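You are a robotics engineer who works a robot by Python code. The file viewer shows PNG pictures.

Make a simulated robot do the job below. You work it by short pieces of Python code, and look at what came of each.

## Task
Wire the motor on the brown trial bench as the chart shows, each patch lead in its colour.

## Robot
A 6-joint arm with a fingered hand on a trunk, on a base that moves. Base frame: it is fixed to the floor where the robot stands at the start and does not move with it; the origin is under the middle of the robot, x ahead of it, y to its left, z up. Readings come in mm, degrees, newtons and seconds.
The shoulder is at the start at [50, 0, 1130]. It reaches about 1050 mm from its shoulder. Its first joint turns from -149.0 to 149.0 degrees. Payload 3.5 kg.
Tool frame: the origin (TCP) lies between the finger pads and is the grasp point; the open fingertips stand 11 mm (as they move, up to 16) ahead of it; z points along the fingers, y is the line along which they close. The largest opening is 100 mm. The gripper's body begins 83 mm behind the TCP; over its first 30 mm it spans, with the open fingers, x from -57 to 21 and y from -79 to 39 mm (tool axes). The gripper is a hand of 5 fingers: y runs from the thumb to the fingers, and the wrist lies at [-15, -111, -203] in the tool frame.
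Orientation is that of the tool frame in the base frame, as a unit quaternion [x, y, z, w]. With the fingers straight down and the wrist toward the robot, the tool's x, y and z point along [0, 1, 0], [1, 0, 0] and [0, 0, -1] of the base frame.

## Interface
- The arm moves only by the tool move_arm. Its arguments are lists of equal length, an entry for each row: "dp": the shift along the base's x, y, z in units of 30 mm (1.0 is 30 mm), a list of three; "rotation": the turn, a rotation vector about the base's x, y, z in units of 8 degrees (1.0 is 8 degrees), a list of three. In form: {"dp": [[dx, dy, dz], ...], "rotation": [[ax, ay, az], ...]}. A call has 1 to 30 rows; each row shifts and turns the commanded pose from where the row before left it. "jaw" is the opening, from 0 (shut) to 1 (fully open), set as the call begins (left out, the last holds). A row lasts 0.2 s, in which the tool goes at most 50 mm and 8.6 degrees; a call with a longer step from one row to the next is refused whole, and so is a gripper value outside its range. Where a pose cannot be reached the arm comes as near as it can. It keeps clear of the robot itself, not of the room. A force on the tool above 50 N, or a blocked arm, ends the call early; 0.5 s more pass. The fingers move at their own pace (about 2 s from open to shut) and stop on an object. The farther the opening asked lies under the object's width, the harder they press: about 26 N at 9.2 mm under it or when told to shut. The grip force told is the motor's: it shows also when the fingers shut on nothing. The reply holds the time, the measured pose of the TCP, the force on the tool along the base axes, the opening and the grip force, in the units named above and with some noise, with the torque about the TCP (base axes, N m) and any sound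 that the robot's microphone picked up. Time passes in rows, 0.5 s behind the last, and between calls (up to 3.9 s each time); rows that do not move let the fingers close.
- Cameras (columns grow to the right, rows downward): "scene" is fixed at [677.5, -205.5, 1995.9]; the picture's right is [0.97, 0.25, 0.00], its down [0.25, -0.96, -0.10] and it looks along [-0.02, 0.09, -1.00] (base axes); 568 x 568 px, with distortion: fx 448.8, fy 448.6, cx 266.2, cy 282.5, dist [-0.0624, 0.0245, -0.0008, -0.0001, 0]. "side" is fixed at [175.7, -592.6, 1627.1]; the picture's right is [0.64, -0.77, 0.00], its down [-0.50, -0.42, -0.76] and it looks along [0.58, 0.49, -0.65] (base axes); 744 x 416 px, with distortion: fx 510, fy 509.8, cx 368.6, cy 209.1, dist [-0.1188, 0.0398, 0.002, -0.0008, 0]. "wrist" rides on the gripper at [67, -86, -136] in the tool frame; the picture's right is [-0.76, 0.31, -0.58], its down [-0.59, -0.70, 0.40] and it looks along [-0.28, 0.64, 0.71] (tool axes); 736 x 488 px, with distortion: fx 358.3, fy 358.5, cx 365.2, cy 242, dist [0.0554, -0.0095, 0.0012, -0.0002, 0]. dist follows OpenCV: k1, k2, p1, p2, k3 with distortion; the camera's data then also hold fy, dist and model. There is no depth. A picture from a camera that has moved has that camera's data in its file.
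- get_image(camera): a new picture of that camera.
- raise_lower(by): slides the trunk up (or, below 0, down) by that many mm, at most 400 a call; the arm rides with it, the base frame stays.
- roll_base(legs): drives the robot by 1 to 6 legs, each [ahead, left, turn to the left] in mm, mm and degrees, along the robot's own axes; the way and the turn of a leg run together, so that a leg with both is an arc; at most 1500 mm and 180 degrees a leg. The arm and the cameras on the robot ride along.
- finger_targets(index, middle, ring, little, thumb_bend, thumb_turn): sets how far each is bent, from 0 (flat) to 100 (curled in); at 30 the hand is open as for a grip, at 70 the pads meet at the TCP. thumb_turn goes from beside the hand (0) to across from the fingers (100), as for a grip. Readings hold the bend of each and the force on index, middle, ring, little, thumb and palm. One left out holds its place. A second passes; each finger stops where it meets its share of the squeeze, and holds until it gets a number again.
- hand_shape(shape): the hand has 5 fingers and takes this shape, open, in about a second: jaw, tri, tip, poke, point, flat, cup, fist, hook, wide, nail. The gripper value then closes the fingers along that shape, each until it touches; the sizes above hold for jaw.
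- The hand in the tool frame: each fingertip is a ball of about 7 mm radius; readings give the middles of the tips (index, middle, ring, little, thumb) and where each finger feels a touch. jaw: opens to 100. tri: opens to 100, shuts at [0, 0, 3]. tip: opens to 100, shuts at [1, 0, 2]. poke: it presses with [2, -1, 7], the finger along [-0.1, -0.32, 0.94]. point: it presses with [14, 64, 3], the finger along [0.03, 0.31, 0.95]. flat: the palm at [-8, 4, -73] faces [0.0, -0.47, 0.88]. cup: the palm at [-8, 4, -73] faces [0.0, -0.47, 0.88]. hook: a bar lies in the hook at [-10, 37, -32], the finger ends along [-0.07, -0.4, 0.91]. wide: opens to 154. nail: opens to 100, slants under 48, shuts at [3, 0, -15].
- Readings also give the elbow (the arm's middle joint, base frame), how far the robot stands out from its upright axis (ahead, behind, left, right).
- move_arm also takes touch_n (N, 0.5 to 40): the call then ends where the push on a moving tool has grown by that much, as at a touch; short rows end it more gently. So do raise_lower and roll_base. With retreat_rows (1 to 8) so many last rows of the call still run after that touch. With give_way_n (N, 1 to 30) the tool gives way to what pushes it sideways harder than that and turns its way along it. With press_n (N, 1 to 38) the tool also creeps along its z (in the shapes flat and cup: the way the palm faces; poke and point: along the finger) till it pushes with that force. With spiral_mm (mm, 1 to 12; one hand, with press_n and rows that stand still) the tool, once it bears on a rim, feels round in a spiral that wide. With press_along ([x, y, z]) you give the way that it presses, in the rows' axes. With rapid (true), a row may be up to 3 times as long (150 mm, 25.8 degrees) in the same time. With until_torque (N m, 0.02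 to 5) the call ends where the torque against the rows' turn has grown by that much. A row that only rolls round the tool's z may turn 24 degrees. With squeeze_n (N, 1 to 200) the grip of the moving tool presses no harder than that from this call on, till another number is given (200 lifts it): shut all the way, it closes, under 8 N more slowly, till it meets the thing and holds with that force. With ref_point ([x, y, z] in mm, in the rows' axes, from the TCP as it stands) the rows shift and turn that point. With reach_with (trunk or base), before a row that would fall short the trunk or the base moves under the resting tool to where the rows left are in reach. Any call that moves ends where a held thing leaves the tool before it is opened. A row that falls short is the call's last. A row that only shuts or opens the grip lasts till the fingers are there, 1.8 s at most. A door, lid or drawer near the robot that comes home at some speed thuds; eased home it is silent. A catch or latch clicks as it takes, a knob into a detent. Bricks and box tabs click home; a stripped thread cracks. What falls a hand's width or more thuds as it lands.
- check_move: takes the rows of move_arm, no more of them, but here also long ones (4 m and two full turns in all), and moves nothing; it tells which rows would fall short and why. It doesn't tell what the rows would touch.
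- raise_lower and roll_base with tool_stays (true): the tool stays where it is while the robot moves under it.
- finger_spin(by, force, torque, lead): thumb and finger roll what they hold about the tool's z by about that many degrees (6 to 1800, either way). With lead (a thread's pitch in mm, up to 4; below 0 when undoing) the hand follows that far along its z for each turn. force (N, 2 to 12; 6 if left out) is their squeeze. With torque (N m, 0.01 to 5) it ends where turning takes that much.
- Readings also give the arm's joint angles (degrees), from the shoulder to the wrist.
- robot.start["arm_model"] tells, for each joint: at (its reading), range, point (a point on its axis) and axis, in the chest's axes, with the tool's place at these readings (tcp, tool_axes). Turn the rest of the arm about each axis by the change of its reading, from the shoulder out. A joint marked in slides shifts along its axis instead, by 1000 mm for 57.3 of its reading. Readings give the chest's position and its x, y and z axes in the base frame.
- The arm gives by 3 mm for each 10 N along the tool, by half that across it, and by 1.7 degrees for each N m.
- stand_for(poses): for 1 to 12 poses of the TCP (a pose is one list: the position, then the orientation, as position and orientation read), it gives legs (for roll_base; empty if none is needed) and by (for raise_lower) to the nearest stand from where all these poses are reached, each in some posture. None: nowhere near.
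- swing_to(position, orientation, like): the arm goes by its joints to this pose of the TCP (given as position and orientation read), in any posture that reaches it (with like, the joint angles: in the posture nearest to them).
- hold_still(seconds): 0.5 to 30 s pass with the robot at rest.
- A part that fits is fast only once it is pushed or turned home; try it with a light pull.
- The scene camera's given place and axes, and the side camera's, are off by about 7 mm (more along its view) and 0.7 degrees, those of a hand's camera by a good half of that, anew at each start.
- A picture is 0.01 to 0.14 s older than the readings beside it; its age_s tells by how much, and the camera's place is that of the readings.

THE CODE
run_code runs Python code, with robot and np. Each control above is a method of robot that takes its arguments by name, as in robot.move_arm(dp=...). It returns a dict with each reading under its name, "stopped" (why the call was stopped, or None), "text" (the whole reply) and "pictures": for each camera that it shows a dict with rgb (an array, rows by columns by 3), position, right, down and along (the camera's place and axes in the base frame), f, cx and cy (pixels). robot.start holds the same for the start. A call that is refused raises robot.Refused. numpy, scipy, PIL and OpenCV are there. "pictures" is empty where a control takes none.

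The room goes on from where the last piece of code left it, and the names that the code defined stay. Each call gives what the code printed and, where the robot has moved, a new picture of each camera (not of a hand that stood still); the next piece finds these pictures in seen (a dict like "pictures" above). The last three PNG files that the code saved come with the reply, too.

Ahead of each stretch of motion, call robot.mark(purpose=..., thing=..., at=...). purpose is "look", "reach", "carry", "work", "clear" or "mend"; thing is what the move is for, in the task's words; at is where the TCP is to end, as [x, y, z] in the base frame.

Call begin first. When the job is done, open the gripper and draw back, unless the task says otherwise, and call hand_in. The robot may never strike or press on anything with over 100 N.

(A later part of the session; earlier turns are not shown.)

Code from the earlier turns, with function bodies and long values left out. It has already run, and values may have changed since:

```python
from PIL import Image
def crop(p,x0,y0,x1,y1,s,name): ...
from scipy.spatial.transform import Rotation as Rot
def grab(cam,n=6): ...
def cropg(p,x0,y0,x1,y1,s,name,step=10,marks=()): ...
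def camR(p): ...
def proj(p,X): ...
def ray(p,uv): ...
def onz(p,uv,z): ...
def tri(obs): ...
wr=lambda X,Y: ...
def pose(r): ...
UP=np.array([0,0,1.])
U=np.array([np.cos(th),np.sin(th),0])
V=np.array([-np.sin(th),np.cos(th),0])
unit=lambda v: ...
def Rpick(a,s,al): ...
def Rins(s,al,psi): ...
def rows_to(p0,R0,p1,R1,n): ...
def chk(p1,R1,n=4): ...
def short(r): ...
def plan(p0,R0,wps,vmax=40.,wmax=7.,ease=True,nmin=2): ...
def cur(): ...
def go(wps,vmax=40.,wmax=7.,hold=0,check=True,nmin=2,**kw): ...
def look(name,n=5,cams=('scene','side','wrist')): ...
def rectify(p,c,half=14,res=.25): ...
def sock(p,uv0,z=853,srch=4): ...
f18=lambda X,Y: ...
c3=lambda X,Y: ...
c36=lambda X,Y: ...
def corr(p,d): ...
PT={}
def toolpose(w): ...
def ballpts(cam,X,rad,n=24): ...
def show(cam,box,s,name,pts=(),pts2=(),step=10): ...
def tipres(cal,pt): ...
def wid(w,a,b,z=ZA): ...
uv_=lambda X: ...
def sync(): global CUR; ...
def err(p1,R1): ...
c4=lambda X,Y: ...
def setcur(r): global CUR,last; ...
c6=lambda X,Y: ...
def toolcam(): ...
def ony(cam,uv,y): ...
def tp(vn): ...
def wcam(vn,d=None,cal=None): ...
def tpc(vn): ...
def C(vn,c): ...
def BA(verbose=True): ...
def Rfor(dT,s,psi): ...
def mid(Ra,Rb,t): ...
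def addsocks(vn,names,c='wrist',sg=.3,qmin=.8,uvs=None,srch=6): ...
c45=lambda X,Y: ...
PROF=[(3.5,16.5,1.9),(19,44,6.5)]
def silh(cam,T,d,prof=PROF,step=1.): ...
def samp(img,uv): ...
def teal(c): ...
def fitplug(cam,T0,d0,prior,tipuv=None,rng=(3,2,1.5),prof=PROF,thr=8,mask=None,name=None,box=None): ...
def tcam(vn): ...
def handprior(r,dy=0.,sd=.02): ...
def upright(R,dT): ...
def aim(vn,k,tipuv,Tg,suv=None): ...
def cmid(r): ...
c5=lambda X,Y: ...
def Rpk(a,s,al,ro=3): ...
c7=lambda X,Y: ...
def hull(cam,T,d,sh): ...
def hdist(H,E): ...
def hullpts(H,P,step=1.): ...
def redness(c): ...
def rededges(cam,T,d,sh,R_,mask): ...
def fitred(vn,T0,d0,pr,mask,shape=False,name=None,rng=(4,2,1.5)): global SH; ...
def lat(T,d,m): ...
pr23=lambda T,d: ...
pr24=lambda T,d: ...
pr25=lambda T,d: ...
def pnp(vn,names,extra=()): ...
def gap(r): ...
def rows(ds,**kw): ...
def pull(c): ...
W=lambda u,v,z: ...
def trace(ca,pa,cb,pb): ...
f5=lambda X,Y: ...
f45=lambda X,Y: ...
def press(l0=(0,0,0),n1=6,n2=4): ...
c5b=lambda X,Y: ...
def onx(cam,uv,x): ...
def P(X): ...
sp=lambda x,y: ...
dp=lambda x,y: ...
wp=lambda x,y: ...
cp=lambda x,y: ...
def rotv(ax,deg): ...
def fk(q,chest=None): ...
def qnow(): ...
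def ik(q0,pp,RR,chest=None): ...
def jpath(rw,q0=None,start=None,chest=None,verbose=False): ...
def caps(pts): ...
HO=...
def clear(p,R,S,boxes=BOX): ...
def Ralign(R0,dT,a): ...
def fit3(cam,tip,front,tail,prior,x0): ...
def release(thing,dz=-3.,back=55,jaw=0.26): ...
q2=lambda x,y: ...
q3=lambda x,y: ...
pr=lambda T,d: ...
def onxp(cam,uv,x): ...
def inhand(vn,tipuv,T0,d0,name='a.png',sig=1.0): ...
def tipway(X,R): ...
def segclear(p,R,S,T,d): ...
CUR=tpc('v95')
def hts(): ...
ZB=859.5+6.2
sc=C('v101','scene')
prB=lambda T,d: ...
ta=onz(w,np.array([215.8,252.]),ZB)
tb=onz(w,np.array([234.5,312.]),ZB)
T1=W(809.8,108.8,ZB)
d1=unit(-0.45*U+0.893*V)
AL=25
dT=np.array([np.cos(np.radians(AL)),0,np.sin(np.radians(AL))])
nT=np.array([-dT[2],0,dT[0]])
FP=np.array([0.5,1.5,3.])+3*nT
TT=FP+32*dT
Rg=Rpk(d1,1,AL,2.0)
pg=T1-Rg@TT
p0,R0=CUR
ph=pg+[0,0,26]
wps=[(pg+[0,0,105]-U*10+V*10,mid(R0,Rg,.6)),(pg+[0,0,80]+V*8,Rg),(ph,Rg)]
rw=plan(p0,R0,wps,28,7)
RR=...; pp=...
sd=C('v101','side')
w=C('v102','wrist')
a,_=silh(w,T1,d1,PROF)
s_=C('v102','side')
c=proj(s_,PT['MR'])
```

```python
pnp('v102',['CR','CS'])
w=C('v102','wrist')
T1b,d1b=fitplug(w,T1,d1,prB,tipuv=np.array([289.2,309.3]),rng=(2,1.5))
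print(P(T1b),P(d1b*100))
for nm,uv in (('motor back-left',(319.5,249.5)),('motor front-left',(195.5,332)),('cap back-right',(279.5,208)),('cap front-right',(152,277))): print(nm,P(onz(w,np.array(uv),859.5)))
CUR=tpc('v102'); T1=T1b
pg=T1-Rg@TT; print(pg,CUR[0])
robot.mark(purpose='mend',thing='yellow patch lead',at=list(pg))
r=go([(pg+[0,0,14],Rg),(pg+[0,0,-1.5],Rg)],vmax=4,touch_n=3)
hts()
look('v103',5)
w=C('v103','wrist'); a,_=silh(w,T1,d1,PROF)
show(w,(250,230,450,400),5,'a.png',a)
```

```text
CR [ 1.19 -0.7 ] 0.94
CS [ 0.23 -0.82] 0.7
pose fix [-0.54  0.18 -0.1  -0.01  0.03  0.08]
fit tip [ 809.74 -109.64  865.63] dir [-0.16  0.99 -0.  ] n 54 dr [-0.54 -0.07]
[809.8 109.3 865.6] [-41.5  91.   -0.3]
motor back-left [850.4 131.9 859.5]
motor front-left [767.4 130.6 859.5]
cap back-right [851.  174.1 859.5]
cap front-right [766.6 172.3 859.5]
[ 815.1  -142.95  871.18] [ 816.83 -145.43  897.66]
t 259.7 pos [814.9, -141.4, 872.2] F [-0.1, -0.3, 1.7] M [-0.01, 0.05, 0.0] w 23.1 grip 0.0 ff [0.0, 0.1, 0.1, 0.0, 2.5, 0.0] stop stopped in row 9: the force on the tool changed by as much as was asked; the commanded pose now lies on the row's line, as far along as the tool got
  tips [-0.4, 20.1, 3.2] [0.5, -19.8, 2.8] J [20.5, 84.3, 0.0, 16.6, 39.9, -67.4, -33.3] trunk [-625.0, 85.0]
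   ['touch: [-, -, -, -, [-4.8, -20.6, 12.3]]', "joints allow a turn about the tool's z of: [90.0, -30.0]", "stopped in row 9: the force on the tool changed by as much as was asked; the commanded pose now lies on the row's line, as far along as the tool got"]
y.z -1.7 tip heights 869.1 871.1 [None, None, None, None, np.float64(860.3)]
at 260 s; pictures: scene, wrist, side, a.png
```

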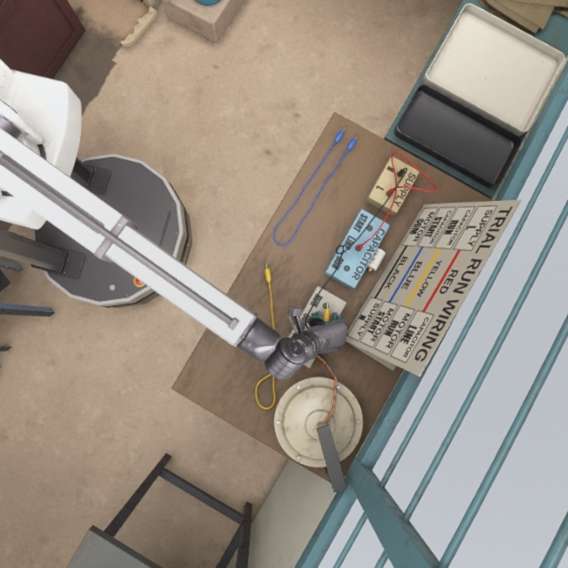

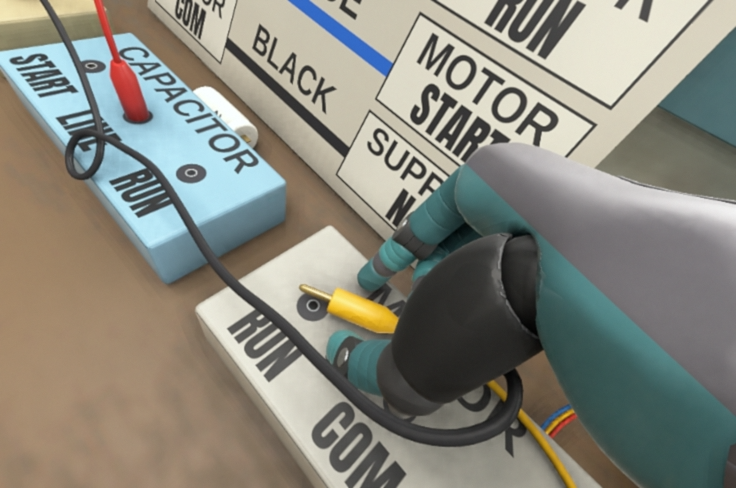

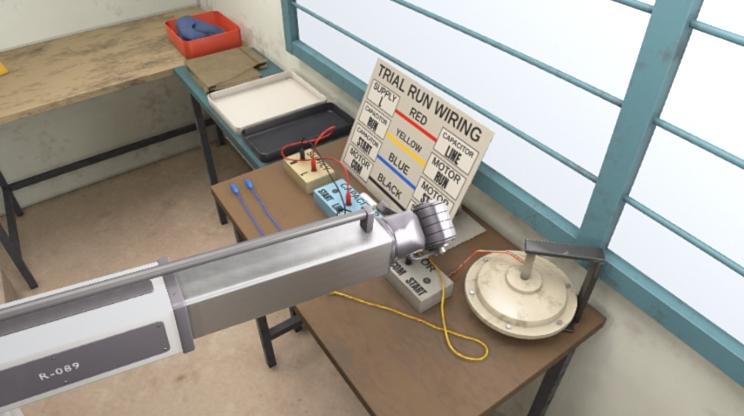

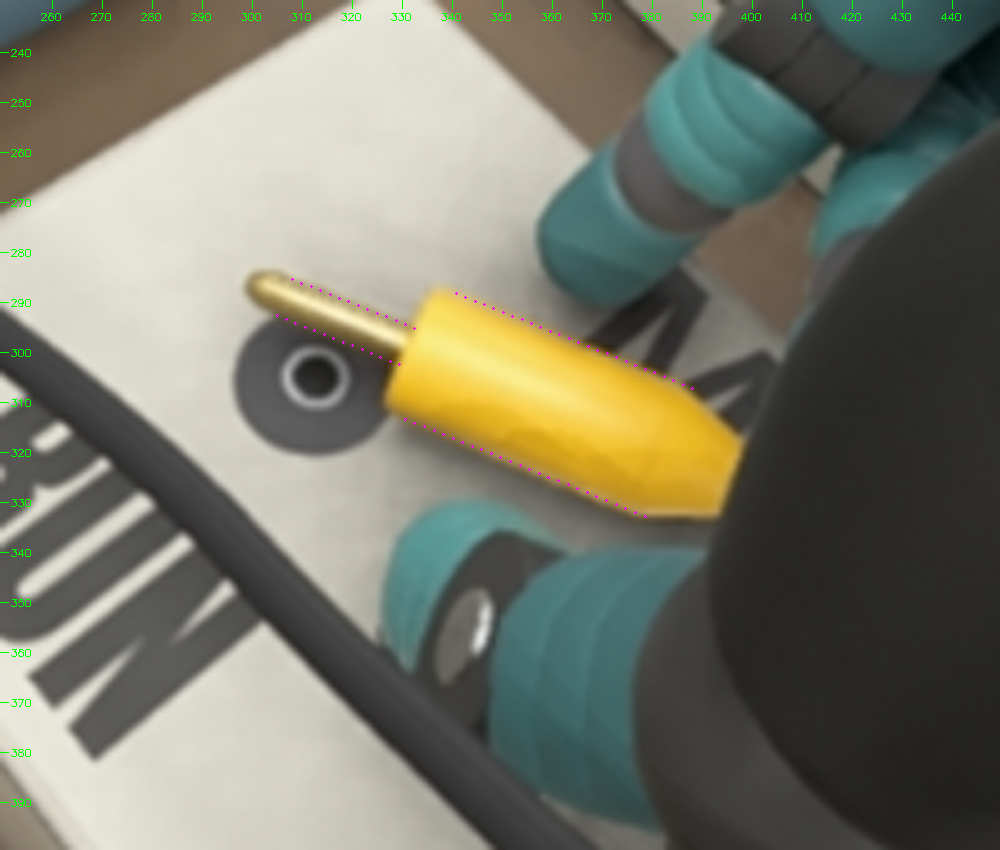

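```python
rv=unit(d1)*3.0
print(np.degrees(np.arcsin((Rot.from_rotvec(rv,degrees=True).as_matrix()@CUR[1])[2,1])))
robot.mark(purpose='mend',thing='yellow patch lead',at=list(CUR[0]))
r=robot.move_arm(dp=[[0,0,0]]*11,rotation=[list(rv/8/3)]*3+[[0,0,0]]*8,jaw=0,squeeze_n=5,press_n=5,press_along=[0,0,-1]); setcur(r); short(r); hts()
look('v104',3)
w=C('v104','wrist')
show(w,(250,230,450,400),5,'a.png',a)
```

```text
-4.7325825808375965
t 262.3 pos [816.6, -142.2, 870.8] F [1.0, -0.3, 4.2] M [-0.02, -0.07, 0.01] w 15.0 grip 4.9 ff [8.3, 0.1, 0.0, 0.0, 4.7, 0.1] stop None
  tips [1.0, 15.3, 2.6] [1.4, -8.0, 2.2] J [20.1, 84.7, 0.0, 17.1, 37.3, -69.0, -30.9] trunk [-625.0, 85.0]
   ['mean force: [0.41, 0.4, 4.0]', 'touch: [[-1.3, 14.5, 7.1], -, -, -, [-0.2, -2.7, 4.0]]', "joints allow a turn about the tool's z of: [90.0, -20.0]"]
y.z -4.7 tip heights 868.7 871.2 [np.float64(863.8), None, None, None, np.float64(868.4)]
at 262 s; pictures: scene, wrist, side, a.png
```

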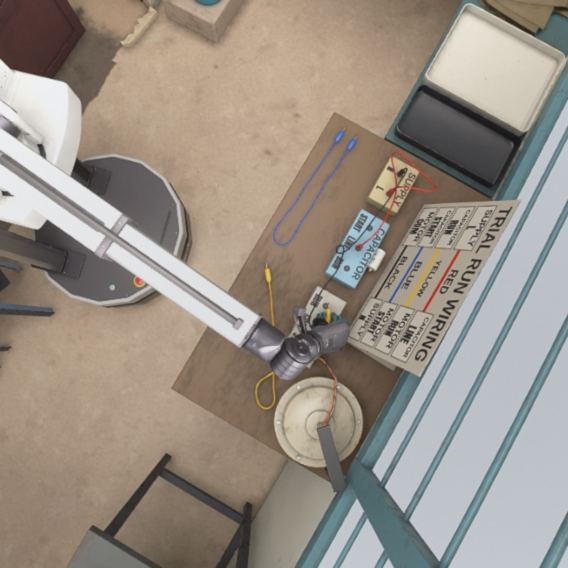

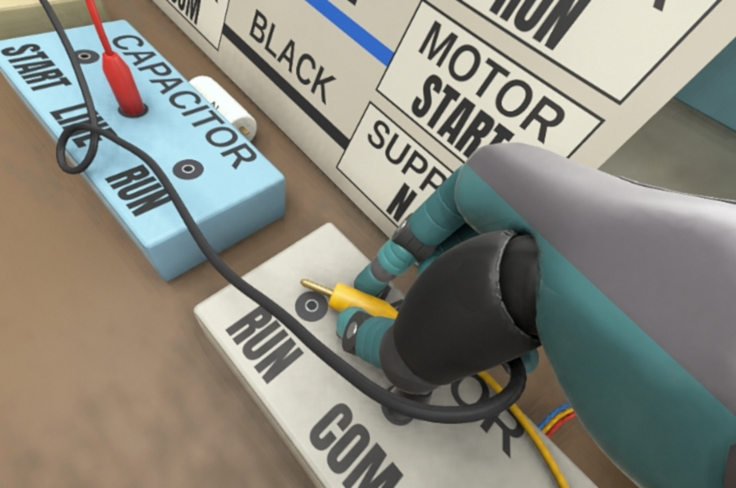

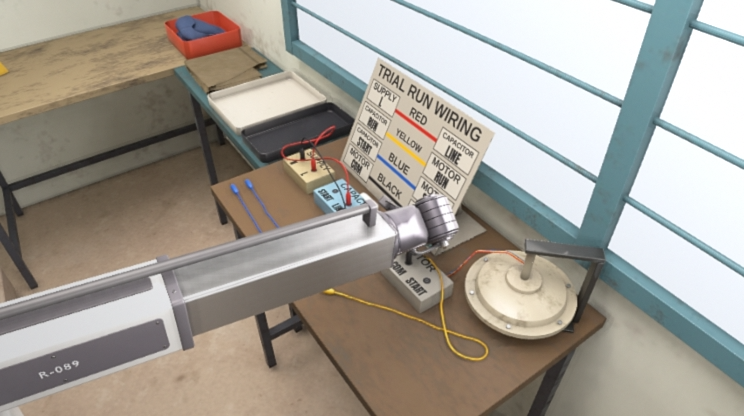

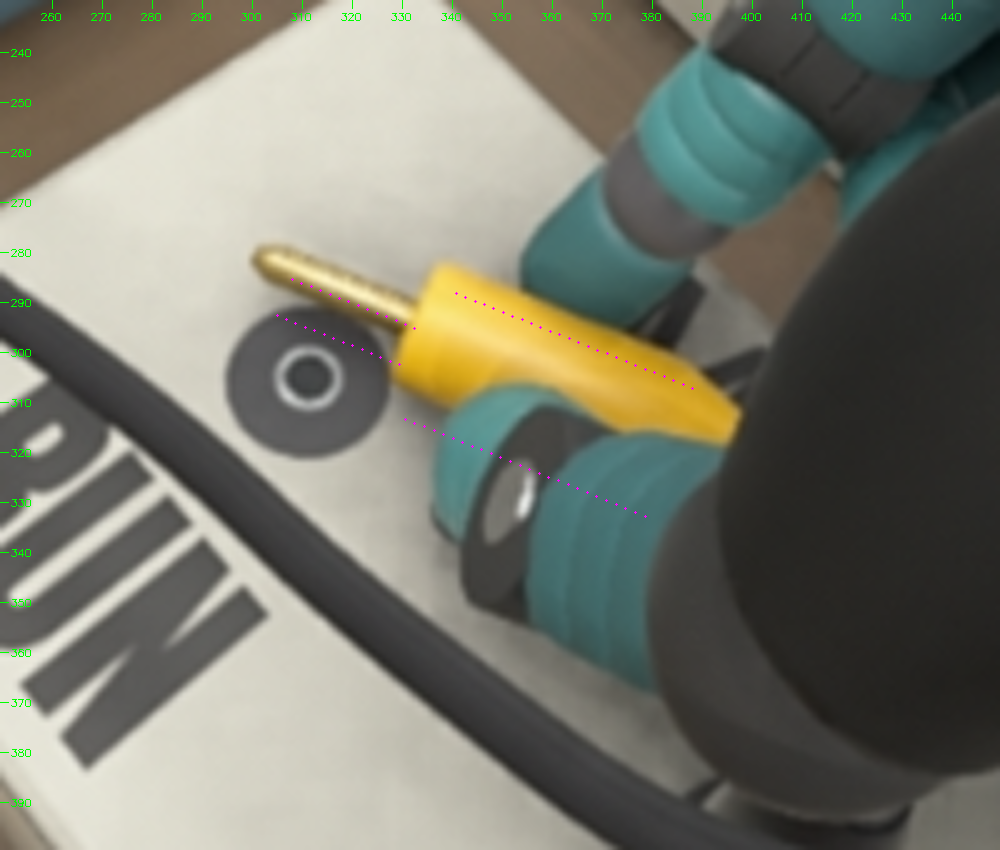

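```python
pnp('v104',['CR','MR'])
w=C('v104','wrist')
Tb,db=fitplug(w,T1,d1,prB,tipuv=np.array([300.,280.7]),rng=(6,3,1.5),name='b.png')
p,R=tpc('v104'); Th=R.T@(Tb-p); dh=R.T@db; print(Th,dh,np.degrees(np.arcsin(dh[2])))
tl=np.radians(4.6); dg=V*np.cos(tl)-UP*np.sin(tl)
Rq=Ralign(Rpk(V,1,np.degrees(np.arcsin(dh[2]))-4.6,1.),dh,dg)
Tq=W(829,180.5,861.1)
CUR=(p,R)
wps=[(p+[0,0,7]+V*4,R),tipway(W(819,145,873),mid(R,Rq,.5)),tipway(Tq+[0,0,7],Rq)]
rw=plan(p,R,wps,12,5); jpath(rw)
robot.mark(purpose='mend',thing='yellow patch lead',at=list(wps[-1][0]))
r=go(wps,12,5,squeeze_n=10); hts()
look('v105',5)
w=C('v105','wrist'); a,_=silh(tcam('v105'),Th,dh,PROF)
show(w,(250,220,450,390),5,'a.png',a,[proj(w,W(u,v,859.5)) for u in range(767,853,3) for v in (133.5,174)])
```

```text
CR [ 0.72 -1.48] 0.9
MR [ 1.76 -3.4 ] 0.73
pose fix [-0.58 -0.13 -0.3  -0.06  0.02  0.08]
fit tip [ 810.74 -109.04  865.7 ] dir [-0.18  0.98 -0.  ] n 11 dr [0.03 0.54]
[27.88  2.43 19.15] [0.91 0.02 0.42] 24.693994253656957
rows 8 min|J6| 47.9 max step [1.6 0.4 0.7 3.9 3.9 6. ] slide 13.4 17.1 end [ 11.  85.  13.  19. -48.   2.]
t 264.4 pos [835.2, -76.6, 873.3] F [0.8, -0.1, 0.2] M [0.03, 0.0, -0.06] w 8.4 grip 4.9 ff [3.9, 0.0, 0.0, 0.1, 4.2, 0.0] stop None
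  tips [1.1, 14.1, 3.7] [0.6, -8.5, 3.4] J [11.3, 84.6, 0.0, 13.5, 19.0, -48.0, 2.4] trunk [-625.0, 85.0]
   ['touch: [[0.0, 9.2, 4.9], -, -, -, [-0.1, -2.6, 3.6]]', "joints allow a turn about the tool's z of: [80.0, -70.0]"]
y.z -1.4 tip heights 871.0 871.6 [np.float64(869.6), None, None, None, np.float64(871.0)]
at 265 s; pictures: scene, wrist, side, b.png, a.png
```

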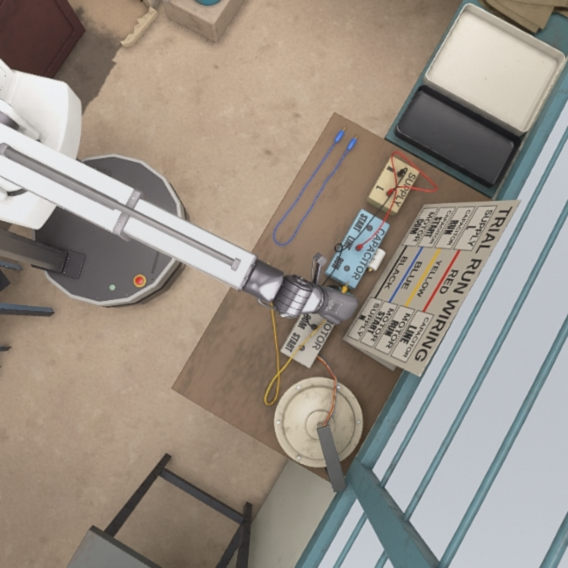

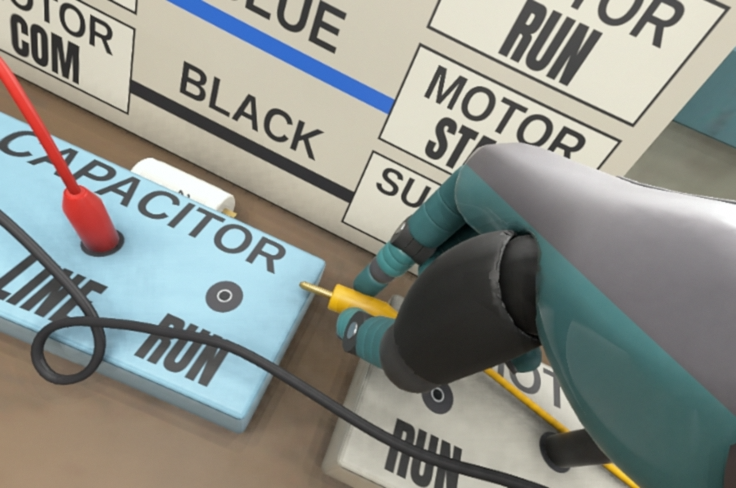

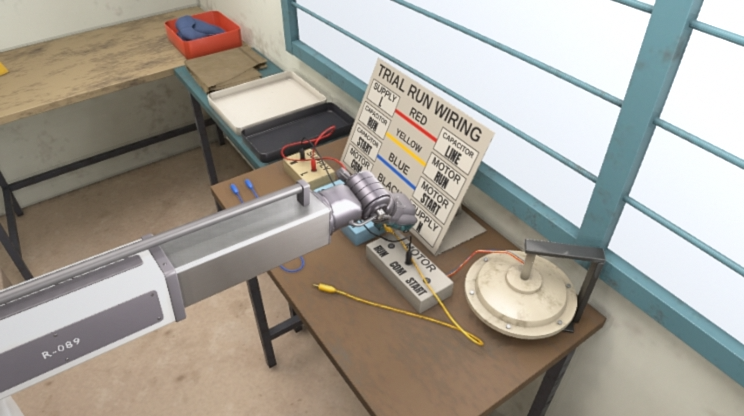

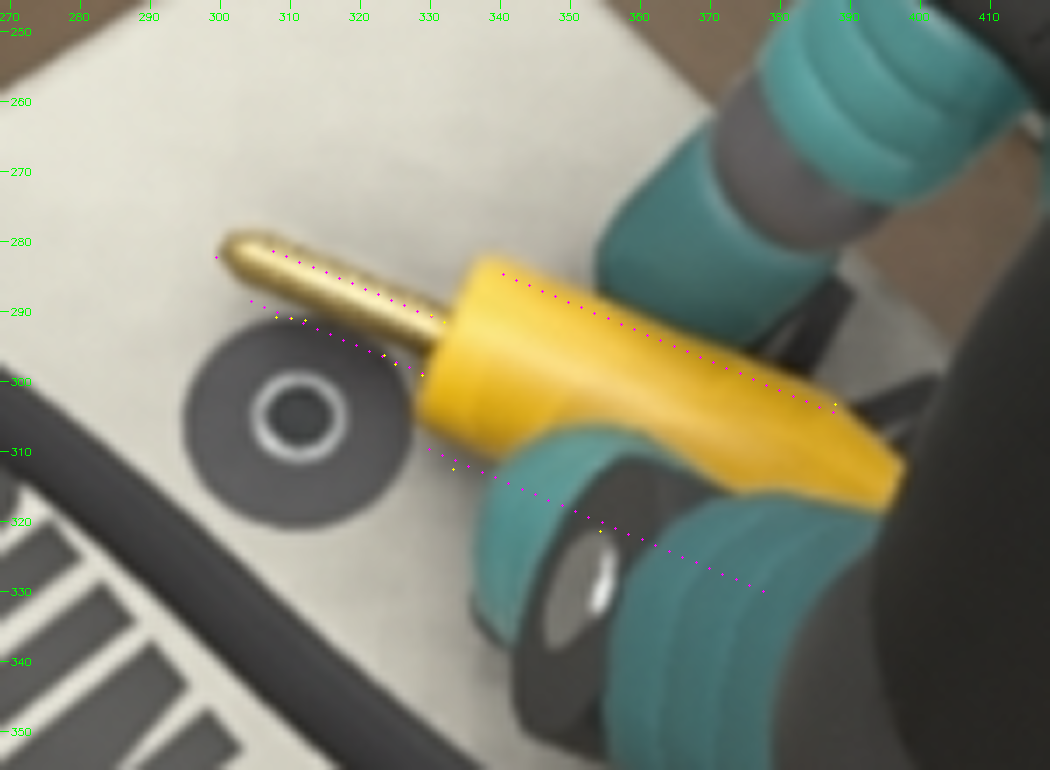

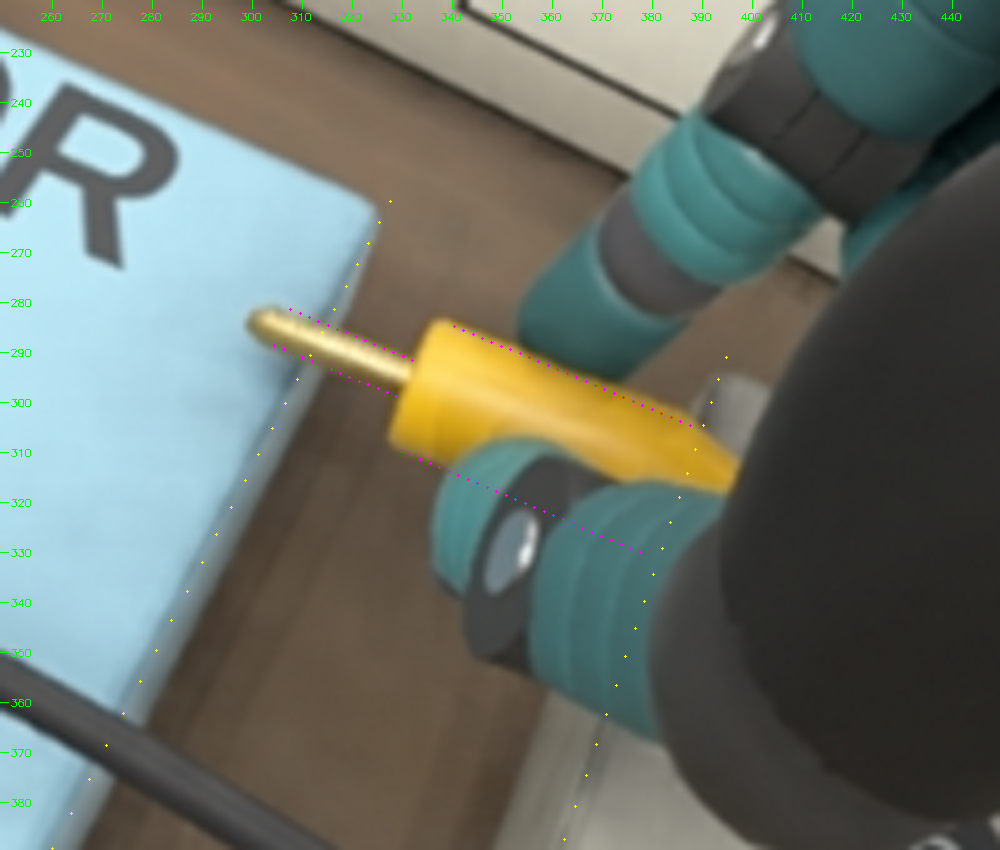

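```python
pnp('v105',['CR','MR'])
w=C('v105','wrist'); CUR=tpc('v105'); p,R=CUR
Th,dh=inhand('v105',(299.,283.5),Th,dh,name=None); dh=unit([0.908,0.01,0.42])
print('tip',P(p+R@Th),'dir',P(R@dh*100))
for uv in ((300,296),(290,318),(280,340),(322,262)): print('cap edge',P(onz(w,np.array(uv,float),859.5)))
for uv in ((365,378),(360,392),(393,297)): print('motor edge',P(onz(w,np.array(uv,float),859.5)))
dv=181-P(p+R@Th)[1]
robot.mark(purpose='mend',thing='yellow patch lead',at=list(p+V*dv-[0,0,7]))
r=rows([V*dv+[0,0,-2.5]]+[[0,0,-2.]]*4,touch_n=2); hts()
look('v106',3)
w=C('v106','wrist'); a,_=silh(tcam('v106'),Th,dh,PROF)
show(w,(270,240,420,360),7,'a.png',a)
print('tip',P(CUR[0]+CUR[1]@Th))
```

```text
CR [-0.72  1.14] 0.92
MR [-0.29  2.32] 0.44
pose fix [ 0.49 -0.16  0.14  0.01 -0.01 -0.03]
fit tip [27.53  2.21 19.97] dir [ 0.91 -0.03  0.42] n 40 dr [-0.22 -0.02]
index tip s 31.1 y 11.0 out -3.8
thumb tip s 31.1 y -11.6 out -3.9
index touch s 31.5 y 6.1 out -2.3
thumb touch s 31.8 y -5.7 out -3.4
alpha 24.5755320364097
tip [828.2 180.6 865.3] dir [-0.3 99.7 -8. ]
cap edge [825.2 177.8 859.5]
cap edge [812.7 177.  859.5]
cap edge [801.3 176.3 859.5]
cap edge [848.8 176.  859.5]
motor edge [801.8 133.7 859.5]
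motor edge [795.2 133.8 859.5]
motor edge [847.6 133.2 859.5]
t 266.0 pos [836.0, -75.6, 869.6] F [0.3, -0.4, 1.5] M [-0.01, -0.02, 0.02] w 7.6 grip 5.8 ff [5.1, 0.0, 0.1, 0.0, 5.5, 0.0] stop stopped in row 4: the force on the tool changed by as much as was asked; the commanded pose now lies on the row's line, as far along as the tool got
  tips [1.1, 14.1, 3.7] [1.1, -7.6, 2.8] J [11.3, 84.2, 0.0, 13.5, 19.1, -47.7, 2.1] trunk [-625.0, 85.0]
   ['touch: [[1.5, 10.3, 4.9], -, -, -, [0.1, -2.4, 4.2]]', "joints allow a turn about the tool's z of: [80.0, -70.0]", "stopped in row 4: the force on the tool changed by as much as was asked; the commanded pose now lies on the row's line, as far along as the tool got"]
y.z -1.4 tip heights 866.3 867.7 [np.float64(865.4), None, None, None, np.float64(865.9)]
tip [827.3 181.2 860.5]
at 266 s; pictures: scene, wrist, side, a.png
```

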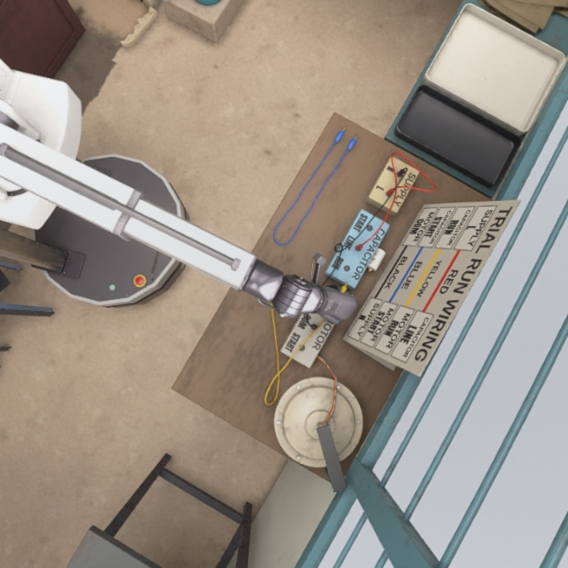

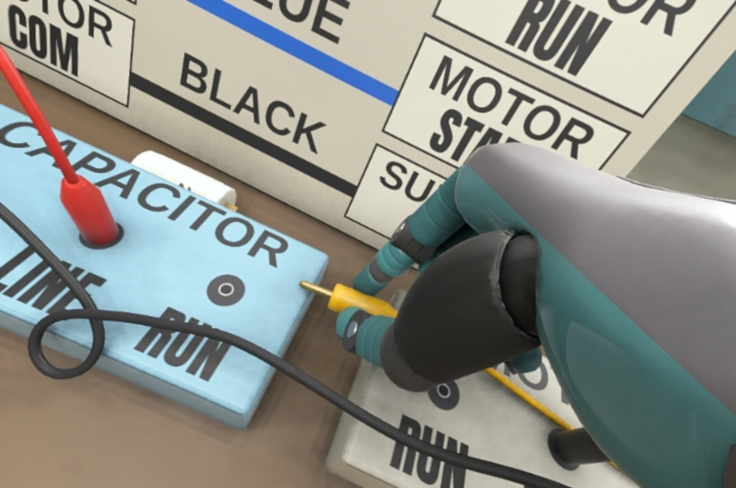

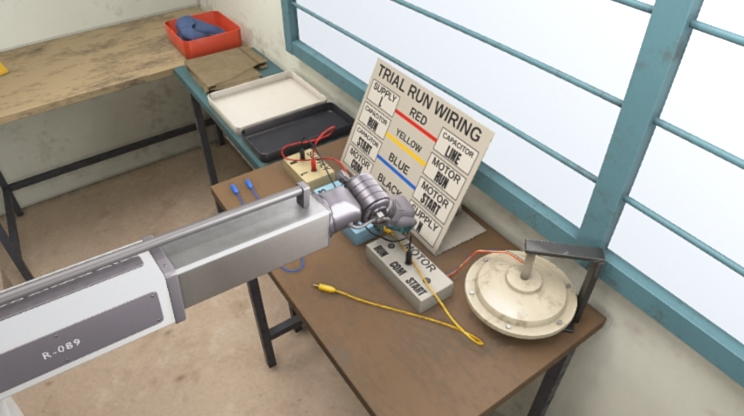

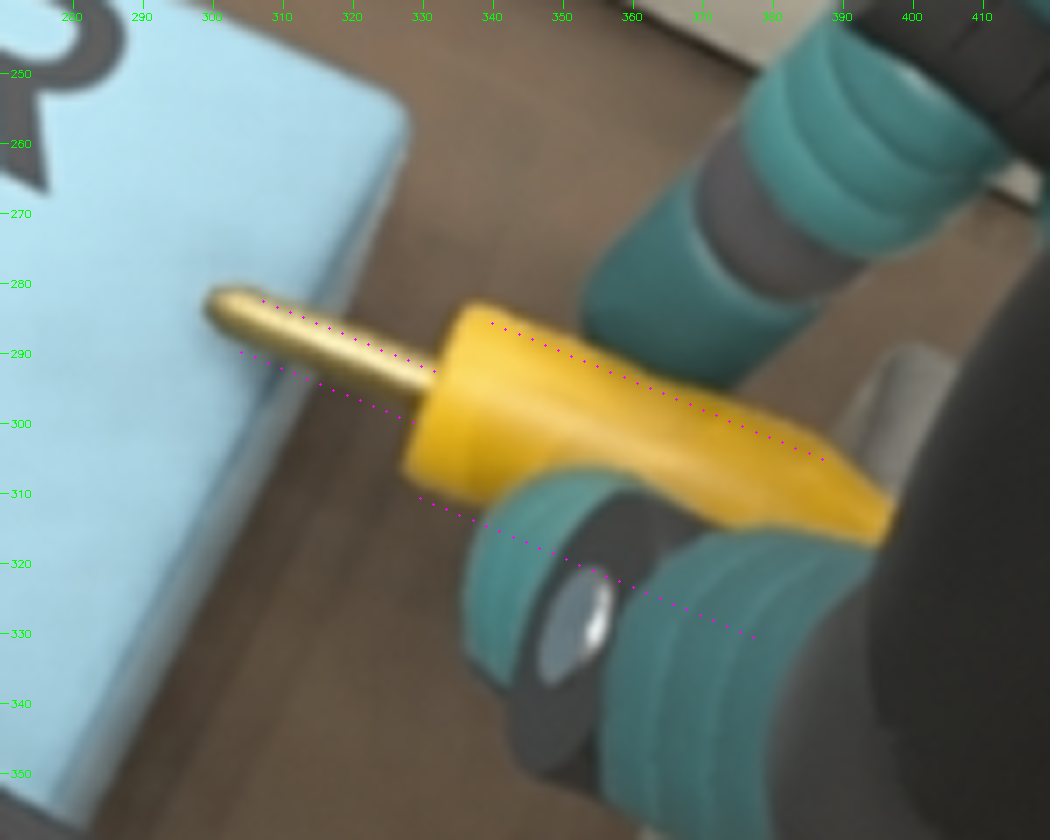

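```python
robot.mark(purpose='mend',thing='yellow patch lead',at=list(CUR[0]-[0,0,4]))
r=robot.move_arm(dp=[[0,0,0]]+[[0,0,-1./30]]*4,rotation=[[0,0,0]]+[list(U*1.5/8)]*4,squeeze_n=1.2); setcur(r); short(r); hts()
look('v107',3)
w=C('v107','wrist')
show(w,(270,240,420,360),7,'a.png',a)
```

```text
t 267.5 pos [836.6, -76.9, 867.2] F [0.4, 0.6, 4.1] M [0.04, 0.02, 0.0] w 9.7 grip 1.7 ff [2.3, 0.0, 0.1, 0.1, 3.3, 0.1] stop None
  tips [1.1, 15.3, 3.3] [1.3, -9.2, 3.1] J [12.9, 83.2, 0.0, 13.6, 27.5, -47.4, -1.6] trunk [-625.0, 85.0]
   ['touch: [[0.7, 10.3, 4.2], -, -, -, [1.5, -2.5, 3.8]]', "joints allow a turn about the tool's z of: [80.0, -70.0]"]
y.z -1.2 tip heights 864.9 865.7 [np.float64(864.1), None, None, None, np.float64(865.0)]
at 268 s; pictures: scene, wrist, side, a.png
```

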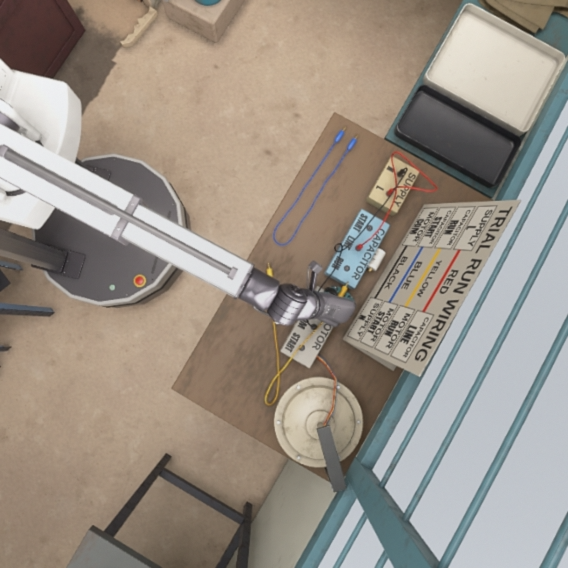

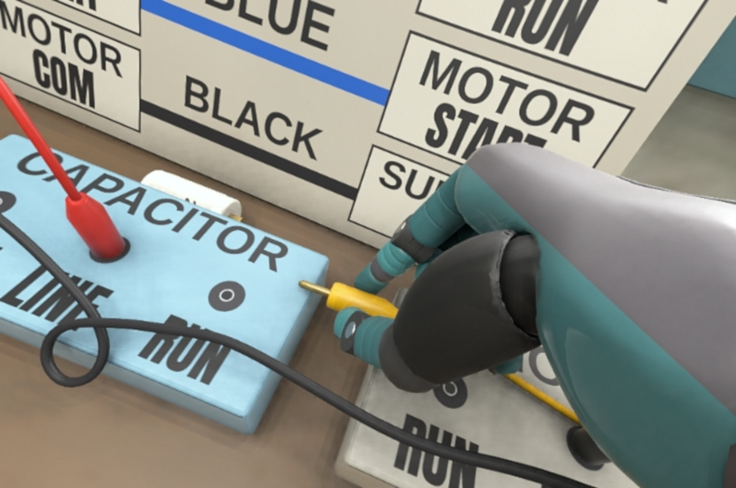

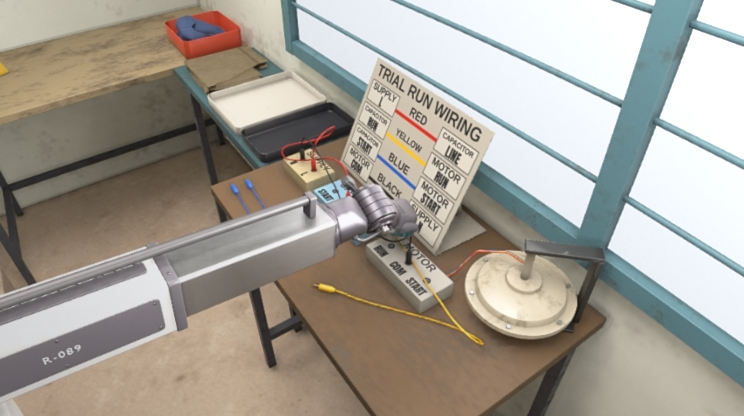

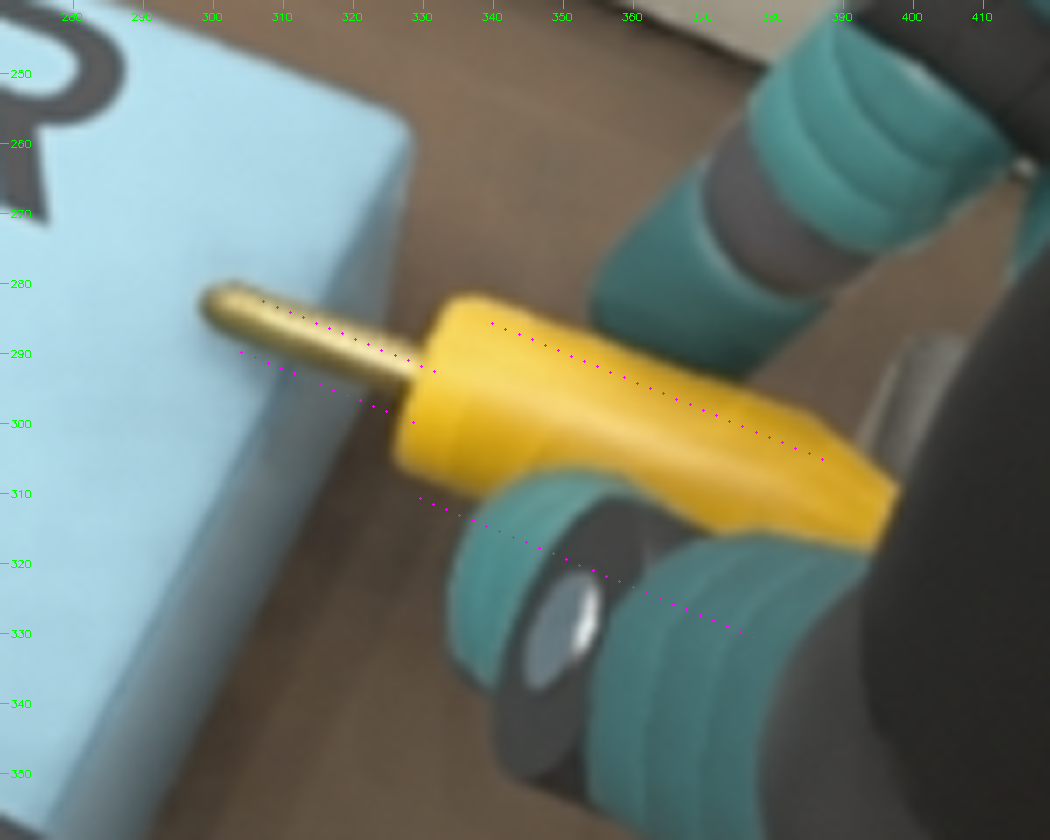

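```python
robot.mark(purpose='mend',thing='yellow patch lead',at=list(CUR[0]-[0,0,1.5]))
r=rows([[0,0,0]]*2,jaw=0.22,squeeze_n=20); hts()
look('v108',3)
w=C('v108','wrist')
show(w,(270,240,420,360),7,'a.png',a)
```

```text
t 269.9 pos [834.2, -78.1, 868.9] F [0.2, 0.2, 0.2] M [0.0, 0.01, -0.01] w 21.7 grip 0.0 ff [0.0, 0.1, 0.0, 0.0, 0.0, 0.0] stop None
  tips [0.7, 18.0, 3.9] [-0.2, -18.3, 3.5] J [13.0, 83.3, 0.0, 13.6, 27.4, -47.5, -1.6] trunk [-625.0, 85.0]
   ['mean force: [-0.1, 0.39, 0.54]', "joints allow a turn about the tool's z of: [80.0, -70.0]"]
y.z -1.2 tip heights 865.2 865.9 []
at 270 s; pictures: scene, wrist, side, a.png
```

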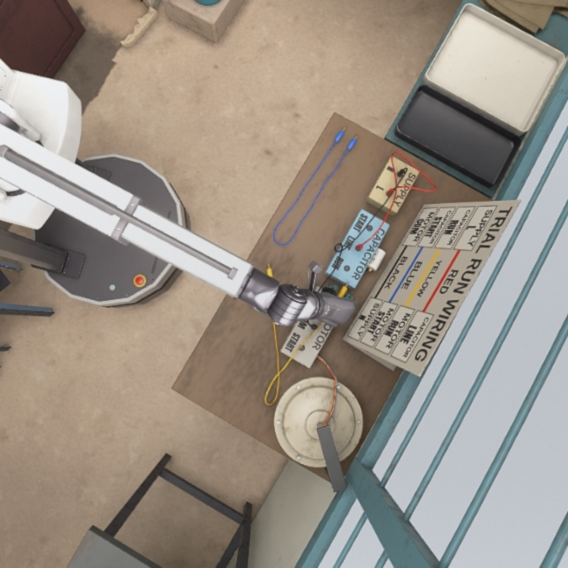

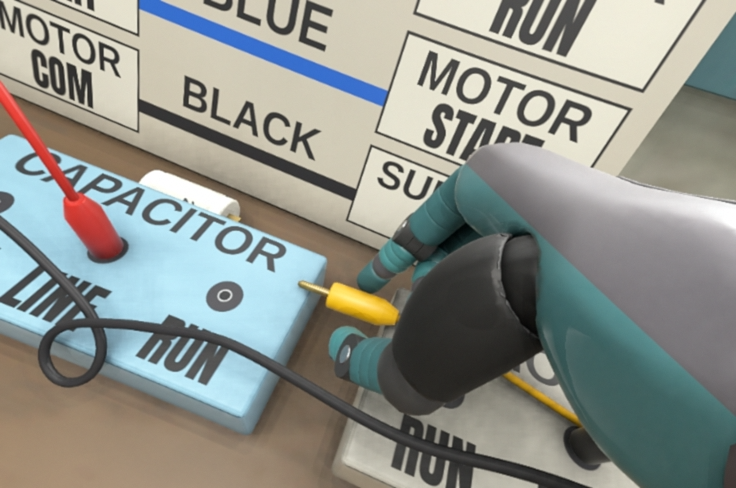

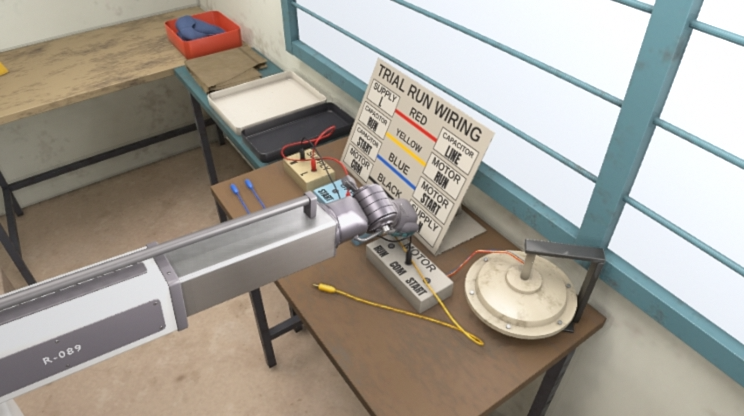

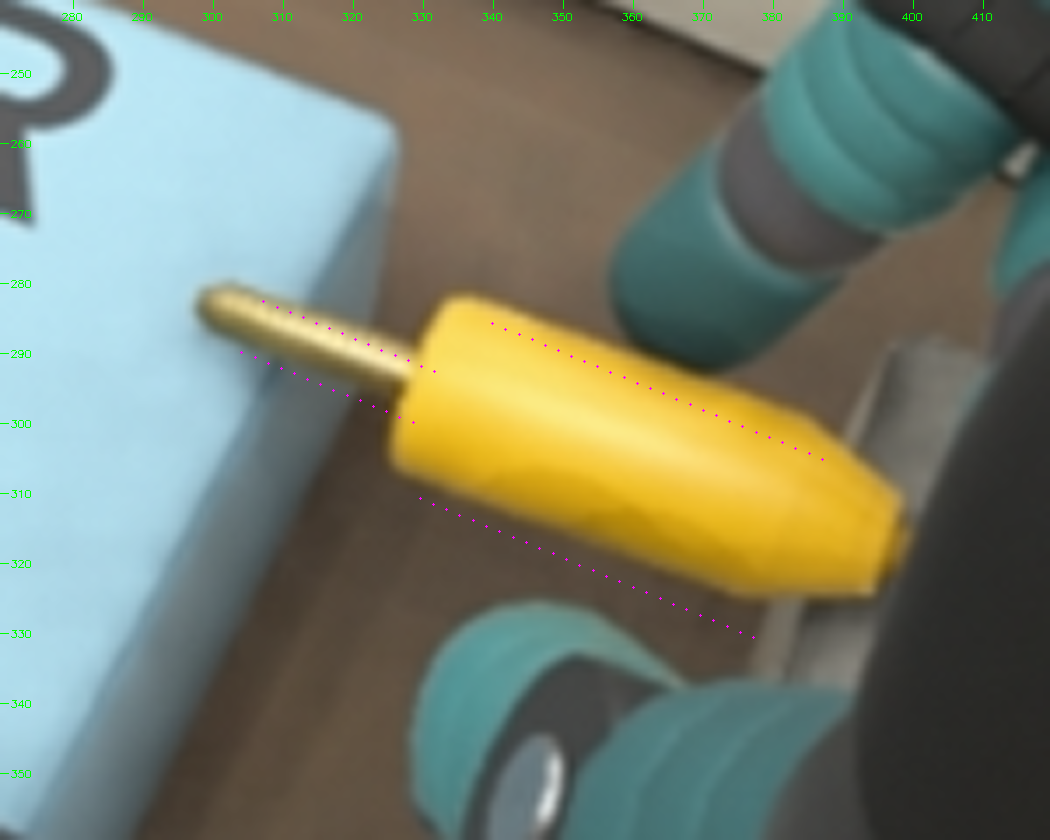

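```python
ims=[]
for v,uv,T0,d0 in (('v77',(292,283.5),(27,2,22),(0.82,-0.05,0.57)),('v68',(302.5,272),(28,5,17),(0.87,0,0.5)),('v78',(294,275),(31,1,15),(0.92,0,0.4)),('v10',(299,280.5),(27,4,21),(0.87,0,0.5)),('v44',(299,288),(25,3,25),(0.8,0,0.6))):
    print(v); tc=tcam(v); dd=ray(tc,np.array(uv,float)); T0=tc['position']+dd*((np.array(T0)-tc['position'])@dd)
    T_,d_=inhand(v,uv,T0,unit(d0),name=None)
    n_=unit(np.cross(d_,[0,1,0])); print('   axis rel (0.5,3):',((T_-[0.5,0,3])@n_).round(1))
    aa,_=silh(tc,T_,d_,PROF); ims.append(show(tc,(285,255,410,345),4,None,aa,step=0))
pnp('v108',['CR','MR'])
w=C('v108','wrist'); p,R=tpc('v108')
def prG(T,d):
    s1=(T@V-175.5)/(d@V); s2=(T@V-133.5)/(d@V); r2=np.interp(s2,[44,53],[6.4,3.5])
    return np.r_[(T[2]-max(s1-3,2)*d[2]-861.3)/.3,(T[2]-s2*d[2]-859.5-r2)/.3]
Tb,db=fitplug(w,p+R@Th,R@unit([0.87,0,0.5]),prG,tipuv=np.array([297.6,282.5]),rng=(5,3,1.5))
T_=R.T@(Tb-p); d_=R.T@db; n_=unit(np.cross(d_,[0,1,0])); print(P(Tb),T_,d_,'axis rel',(T_-[0.5,0,3])@n_,'s',(T_-[0.5,0,3])@d_, 'y',(T_-32*d_)[1])
aa,_=silh(w,Tb,db,PROF); ims.append(show(w,(285,255,410,345),4,None,aa,step=0))
Image.fromarray(np.concatenate([np.concatenate(ims[i:i+3],1) for i in (0,3)],0)).save('a.png')
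```

```text
v77
fit tip [29.78  2.55 23.85] dir [ 0.77 -0.01  0.64] n 33 dr [-0.02 -0.11]
index tip s 35.6 y 9.8 out 2.8
thumb tip s 37.1 y -10.6 out 0.9
index touch s 35.7 y 6.5 out -0.2
thumb touch s 36.6 y -6.4 out -0.6
alpha 39.54386105782322
   axis rel (0.5,3): -2.6
v68
fit tip [29.58  5.64 16.15] dir [ 0.85 -0.01  0.52] n 39 dr [-0.29 -0.19]
index tip s 31.3 y 9.1 out 3.8
thumb tip s 32.3 y -10.7 out 1.8
index touch s 32.5 y 6.5 out 0.3
thumb touch s 31.7 y -7.0 out 0.5
alpha 31.212016685595188
   axis rel (0.5,3): -3.8
v78
fit tip [32.84  2.95 15.77] dir [0.89 0.02 0.46] n 52 dr [-0.29 -0.21]
index tip s 34.0 y 8.8 out 3.7
thumb tip s 34.5 y -10.8 out 1.9
index touch s 33.9 y 5.9 out 0.7
thumb touch s 32.8 y -6.2 out 0.1
alpha 27.411481726033024
   axis rel (0.5,3): -3.6
v10
fit tip [27.42  5.31 23.26] dir [ 0.88 -0.01  0.48] n 50 dr [-0.06 -0.16]
index tip s 33.4 y 10.5 out -5.1
thumb tip s 32.4 y -11.4 out -6.5
index touch s 33.3 y 6.2 out -4.2
thumb touch s 32.6 y -5.9 out -4.0
alpha 28.434380676804125
   axis rel (0.5,3): 5.0
v44
fit tip [25.12  3.86 25.57] dir [0.82 0.01 0.57] n 32 dr [-0.42 -0.07]
index tip s 32.4 y 10.0 out -4.5
thumb tip s 33.8 y -11.3 out -6.1
index touch s 33.9 y 6.8 out -3.2
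thumb touch s 32.2 y -6.6 out -3.8
alpha 34.846424652130786
   axis rel (0.5,3): 4.5
CR [-0.27  1.82] 0.92
MR [1.65 2.96] 0.37
pose fix [ 0.7   0.07  0.26  0.03 -0.01 -0.05]
fit tip [847.6  -45.48 861.11] dir [ 0.26  0.96 -0.07] n 60 dr [-0.3  -0.02]
[829.2 181.2 861.1] [27.8   3.81 22.46] [0.86 0.01 0.51] axis rel 2.890974331694604 s 33.45295786321942 y 3.371431229948618
at 270 s; pictures: a.png
```

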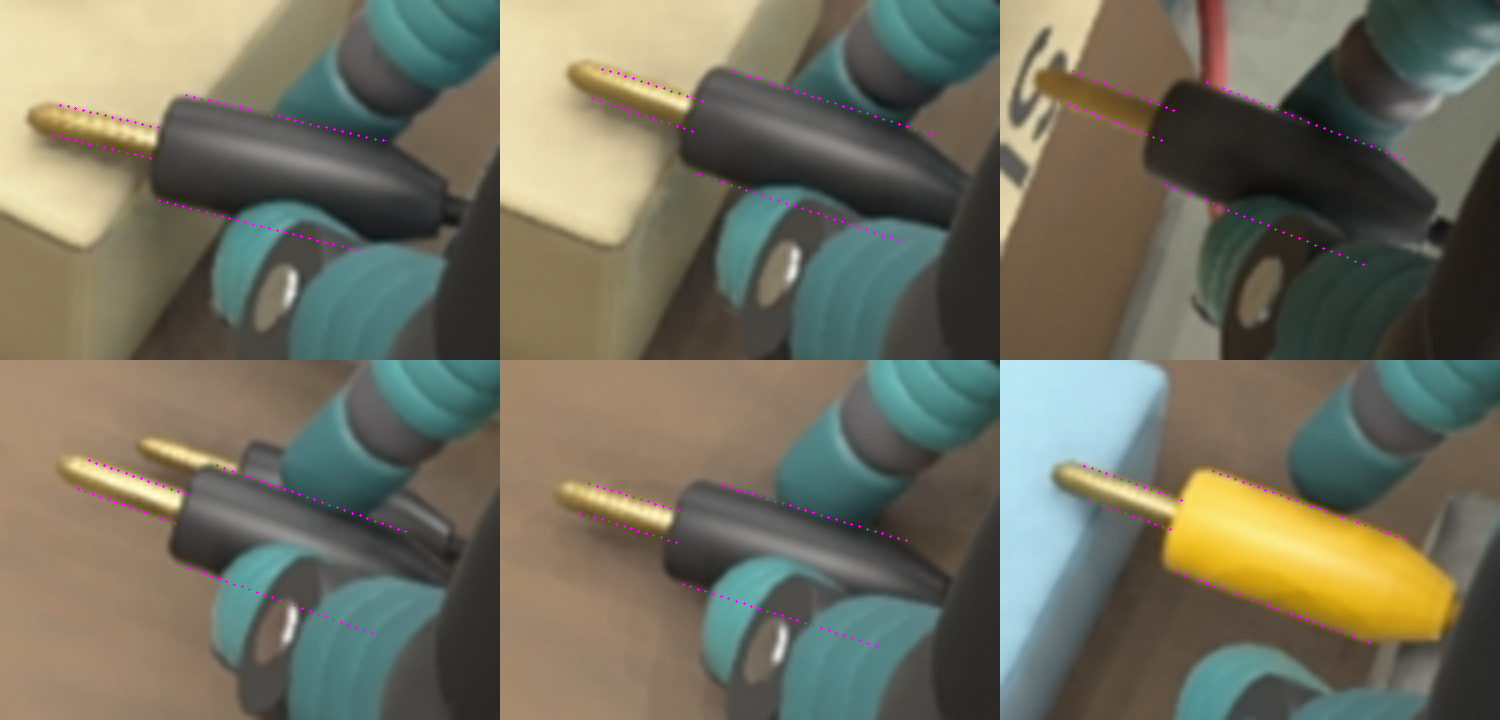

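```python
robot.mark(purpose='mend',thing='yellow patch lead',at=list(CUR[0]-[0,0,4.2]))
r=rows([[0,0,-2.1]]*2); hts()
look('v109',3,('wrist',))
r=rows([[0,0,0]]*2,jaw=0,squeeze_n=22); hts()
look('v110',4)
Th,dh=inhand('v110',(297,279),T_-4*n_,d_,name='a.png'); n_=unit(np.cross(dh,[0,1,0])); print('axis rel',(Th-[0.5,0,3])@n_)
```

```text
t 270.8 pos [836.7, -76.5, 861.1] F [-0.5, -0.7, 0.5] M [-0.01, 0.01, -0.03] w 21.7 grip 0.1 ff [0.0, 0.0, 0.0, 0.1, 0.1, 0.0] stop None
  tips [0.7, 18.0, 3.9] [-0.2, -18.3, 3.5] J [12.8, 82.7, 0.0, 13.6, 27.5, -47.0, -1.8] trunk [-625.0, 85.0]
   ["joints allow a turn about the tool's z of: [80.0, -70.0]"]
y.z -1.2 tip heights 857.5 858.2 []
t 272.9 pos [836.6, -76.5, 861.0] F [0.0, -0.4, 0.7] M [-0.01, -0.01, -0.02] w 13.8 grip 12.7 ff [8.7, 0.0, 0.1, 0.1, 8.6, 0.0] stop None
  tips [0.5, 12.4, 2.4] [-1.1, -7.1, 2.2] J [12.8, 82.7, 0.0, 13.6, 27.5, -46.9, -1.7] trunk [-625.0, 85.0]
   ['mean force: [0.05, -0.22, -0.04]', 'touch: [[2.4, 9.4, -3.6], -, -, -, [2.4, -3.0, -0.3]]', "joints allow a turn about the tool's z of: [80.0, -70.0]"]
y.z -1.2 tip heights 858.8 858.7 [np.float64(865.0), None, None, None, np.float64(862.4)]
fit tip [30.21  3.29 17.66] dir [0.86 0.01 0.5 ] n 27 dr [-0.01  0.08]
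index tip s 33.3 y 9.4 out 1.8
thumb tip s 34.9 y -10.0 out 2.4
index touch s 34.7 y 6.5 out -4.3
thumb touch s 33.1 y -6.0 out -1.5
alpha 30.29157093372686
axis rel -2.326027452089477
at 273 s; pictures: scene, wrist, side, a.png
```

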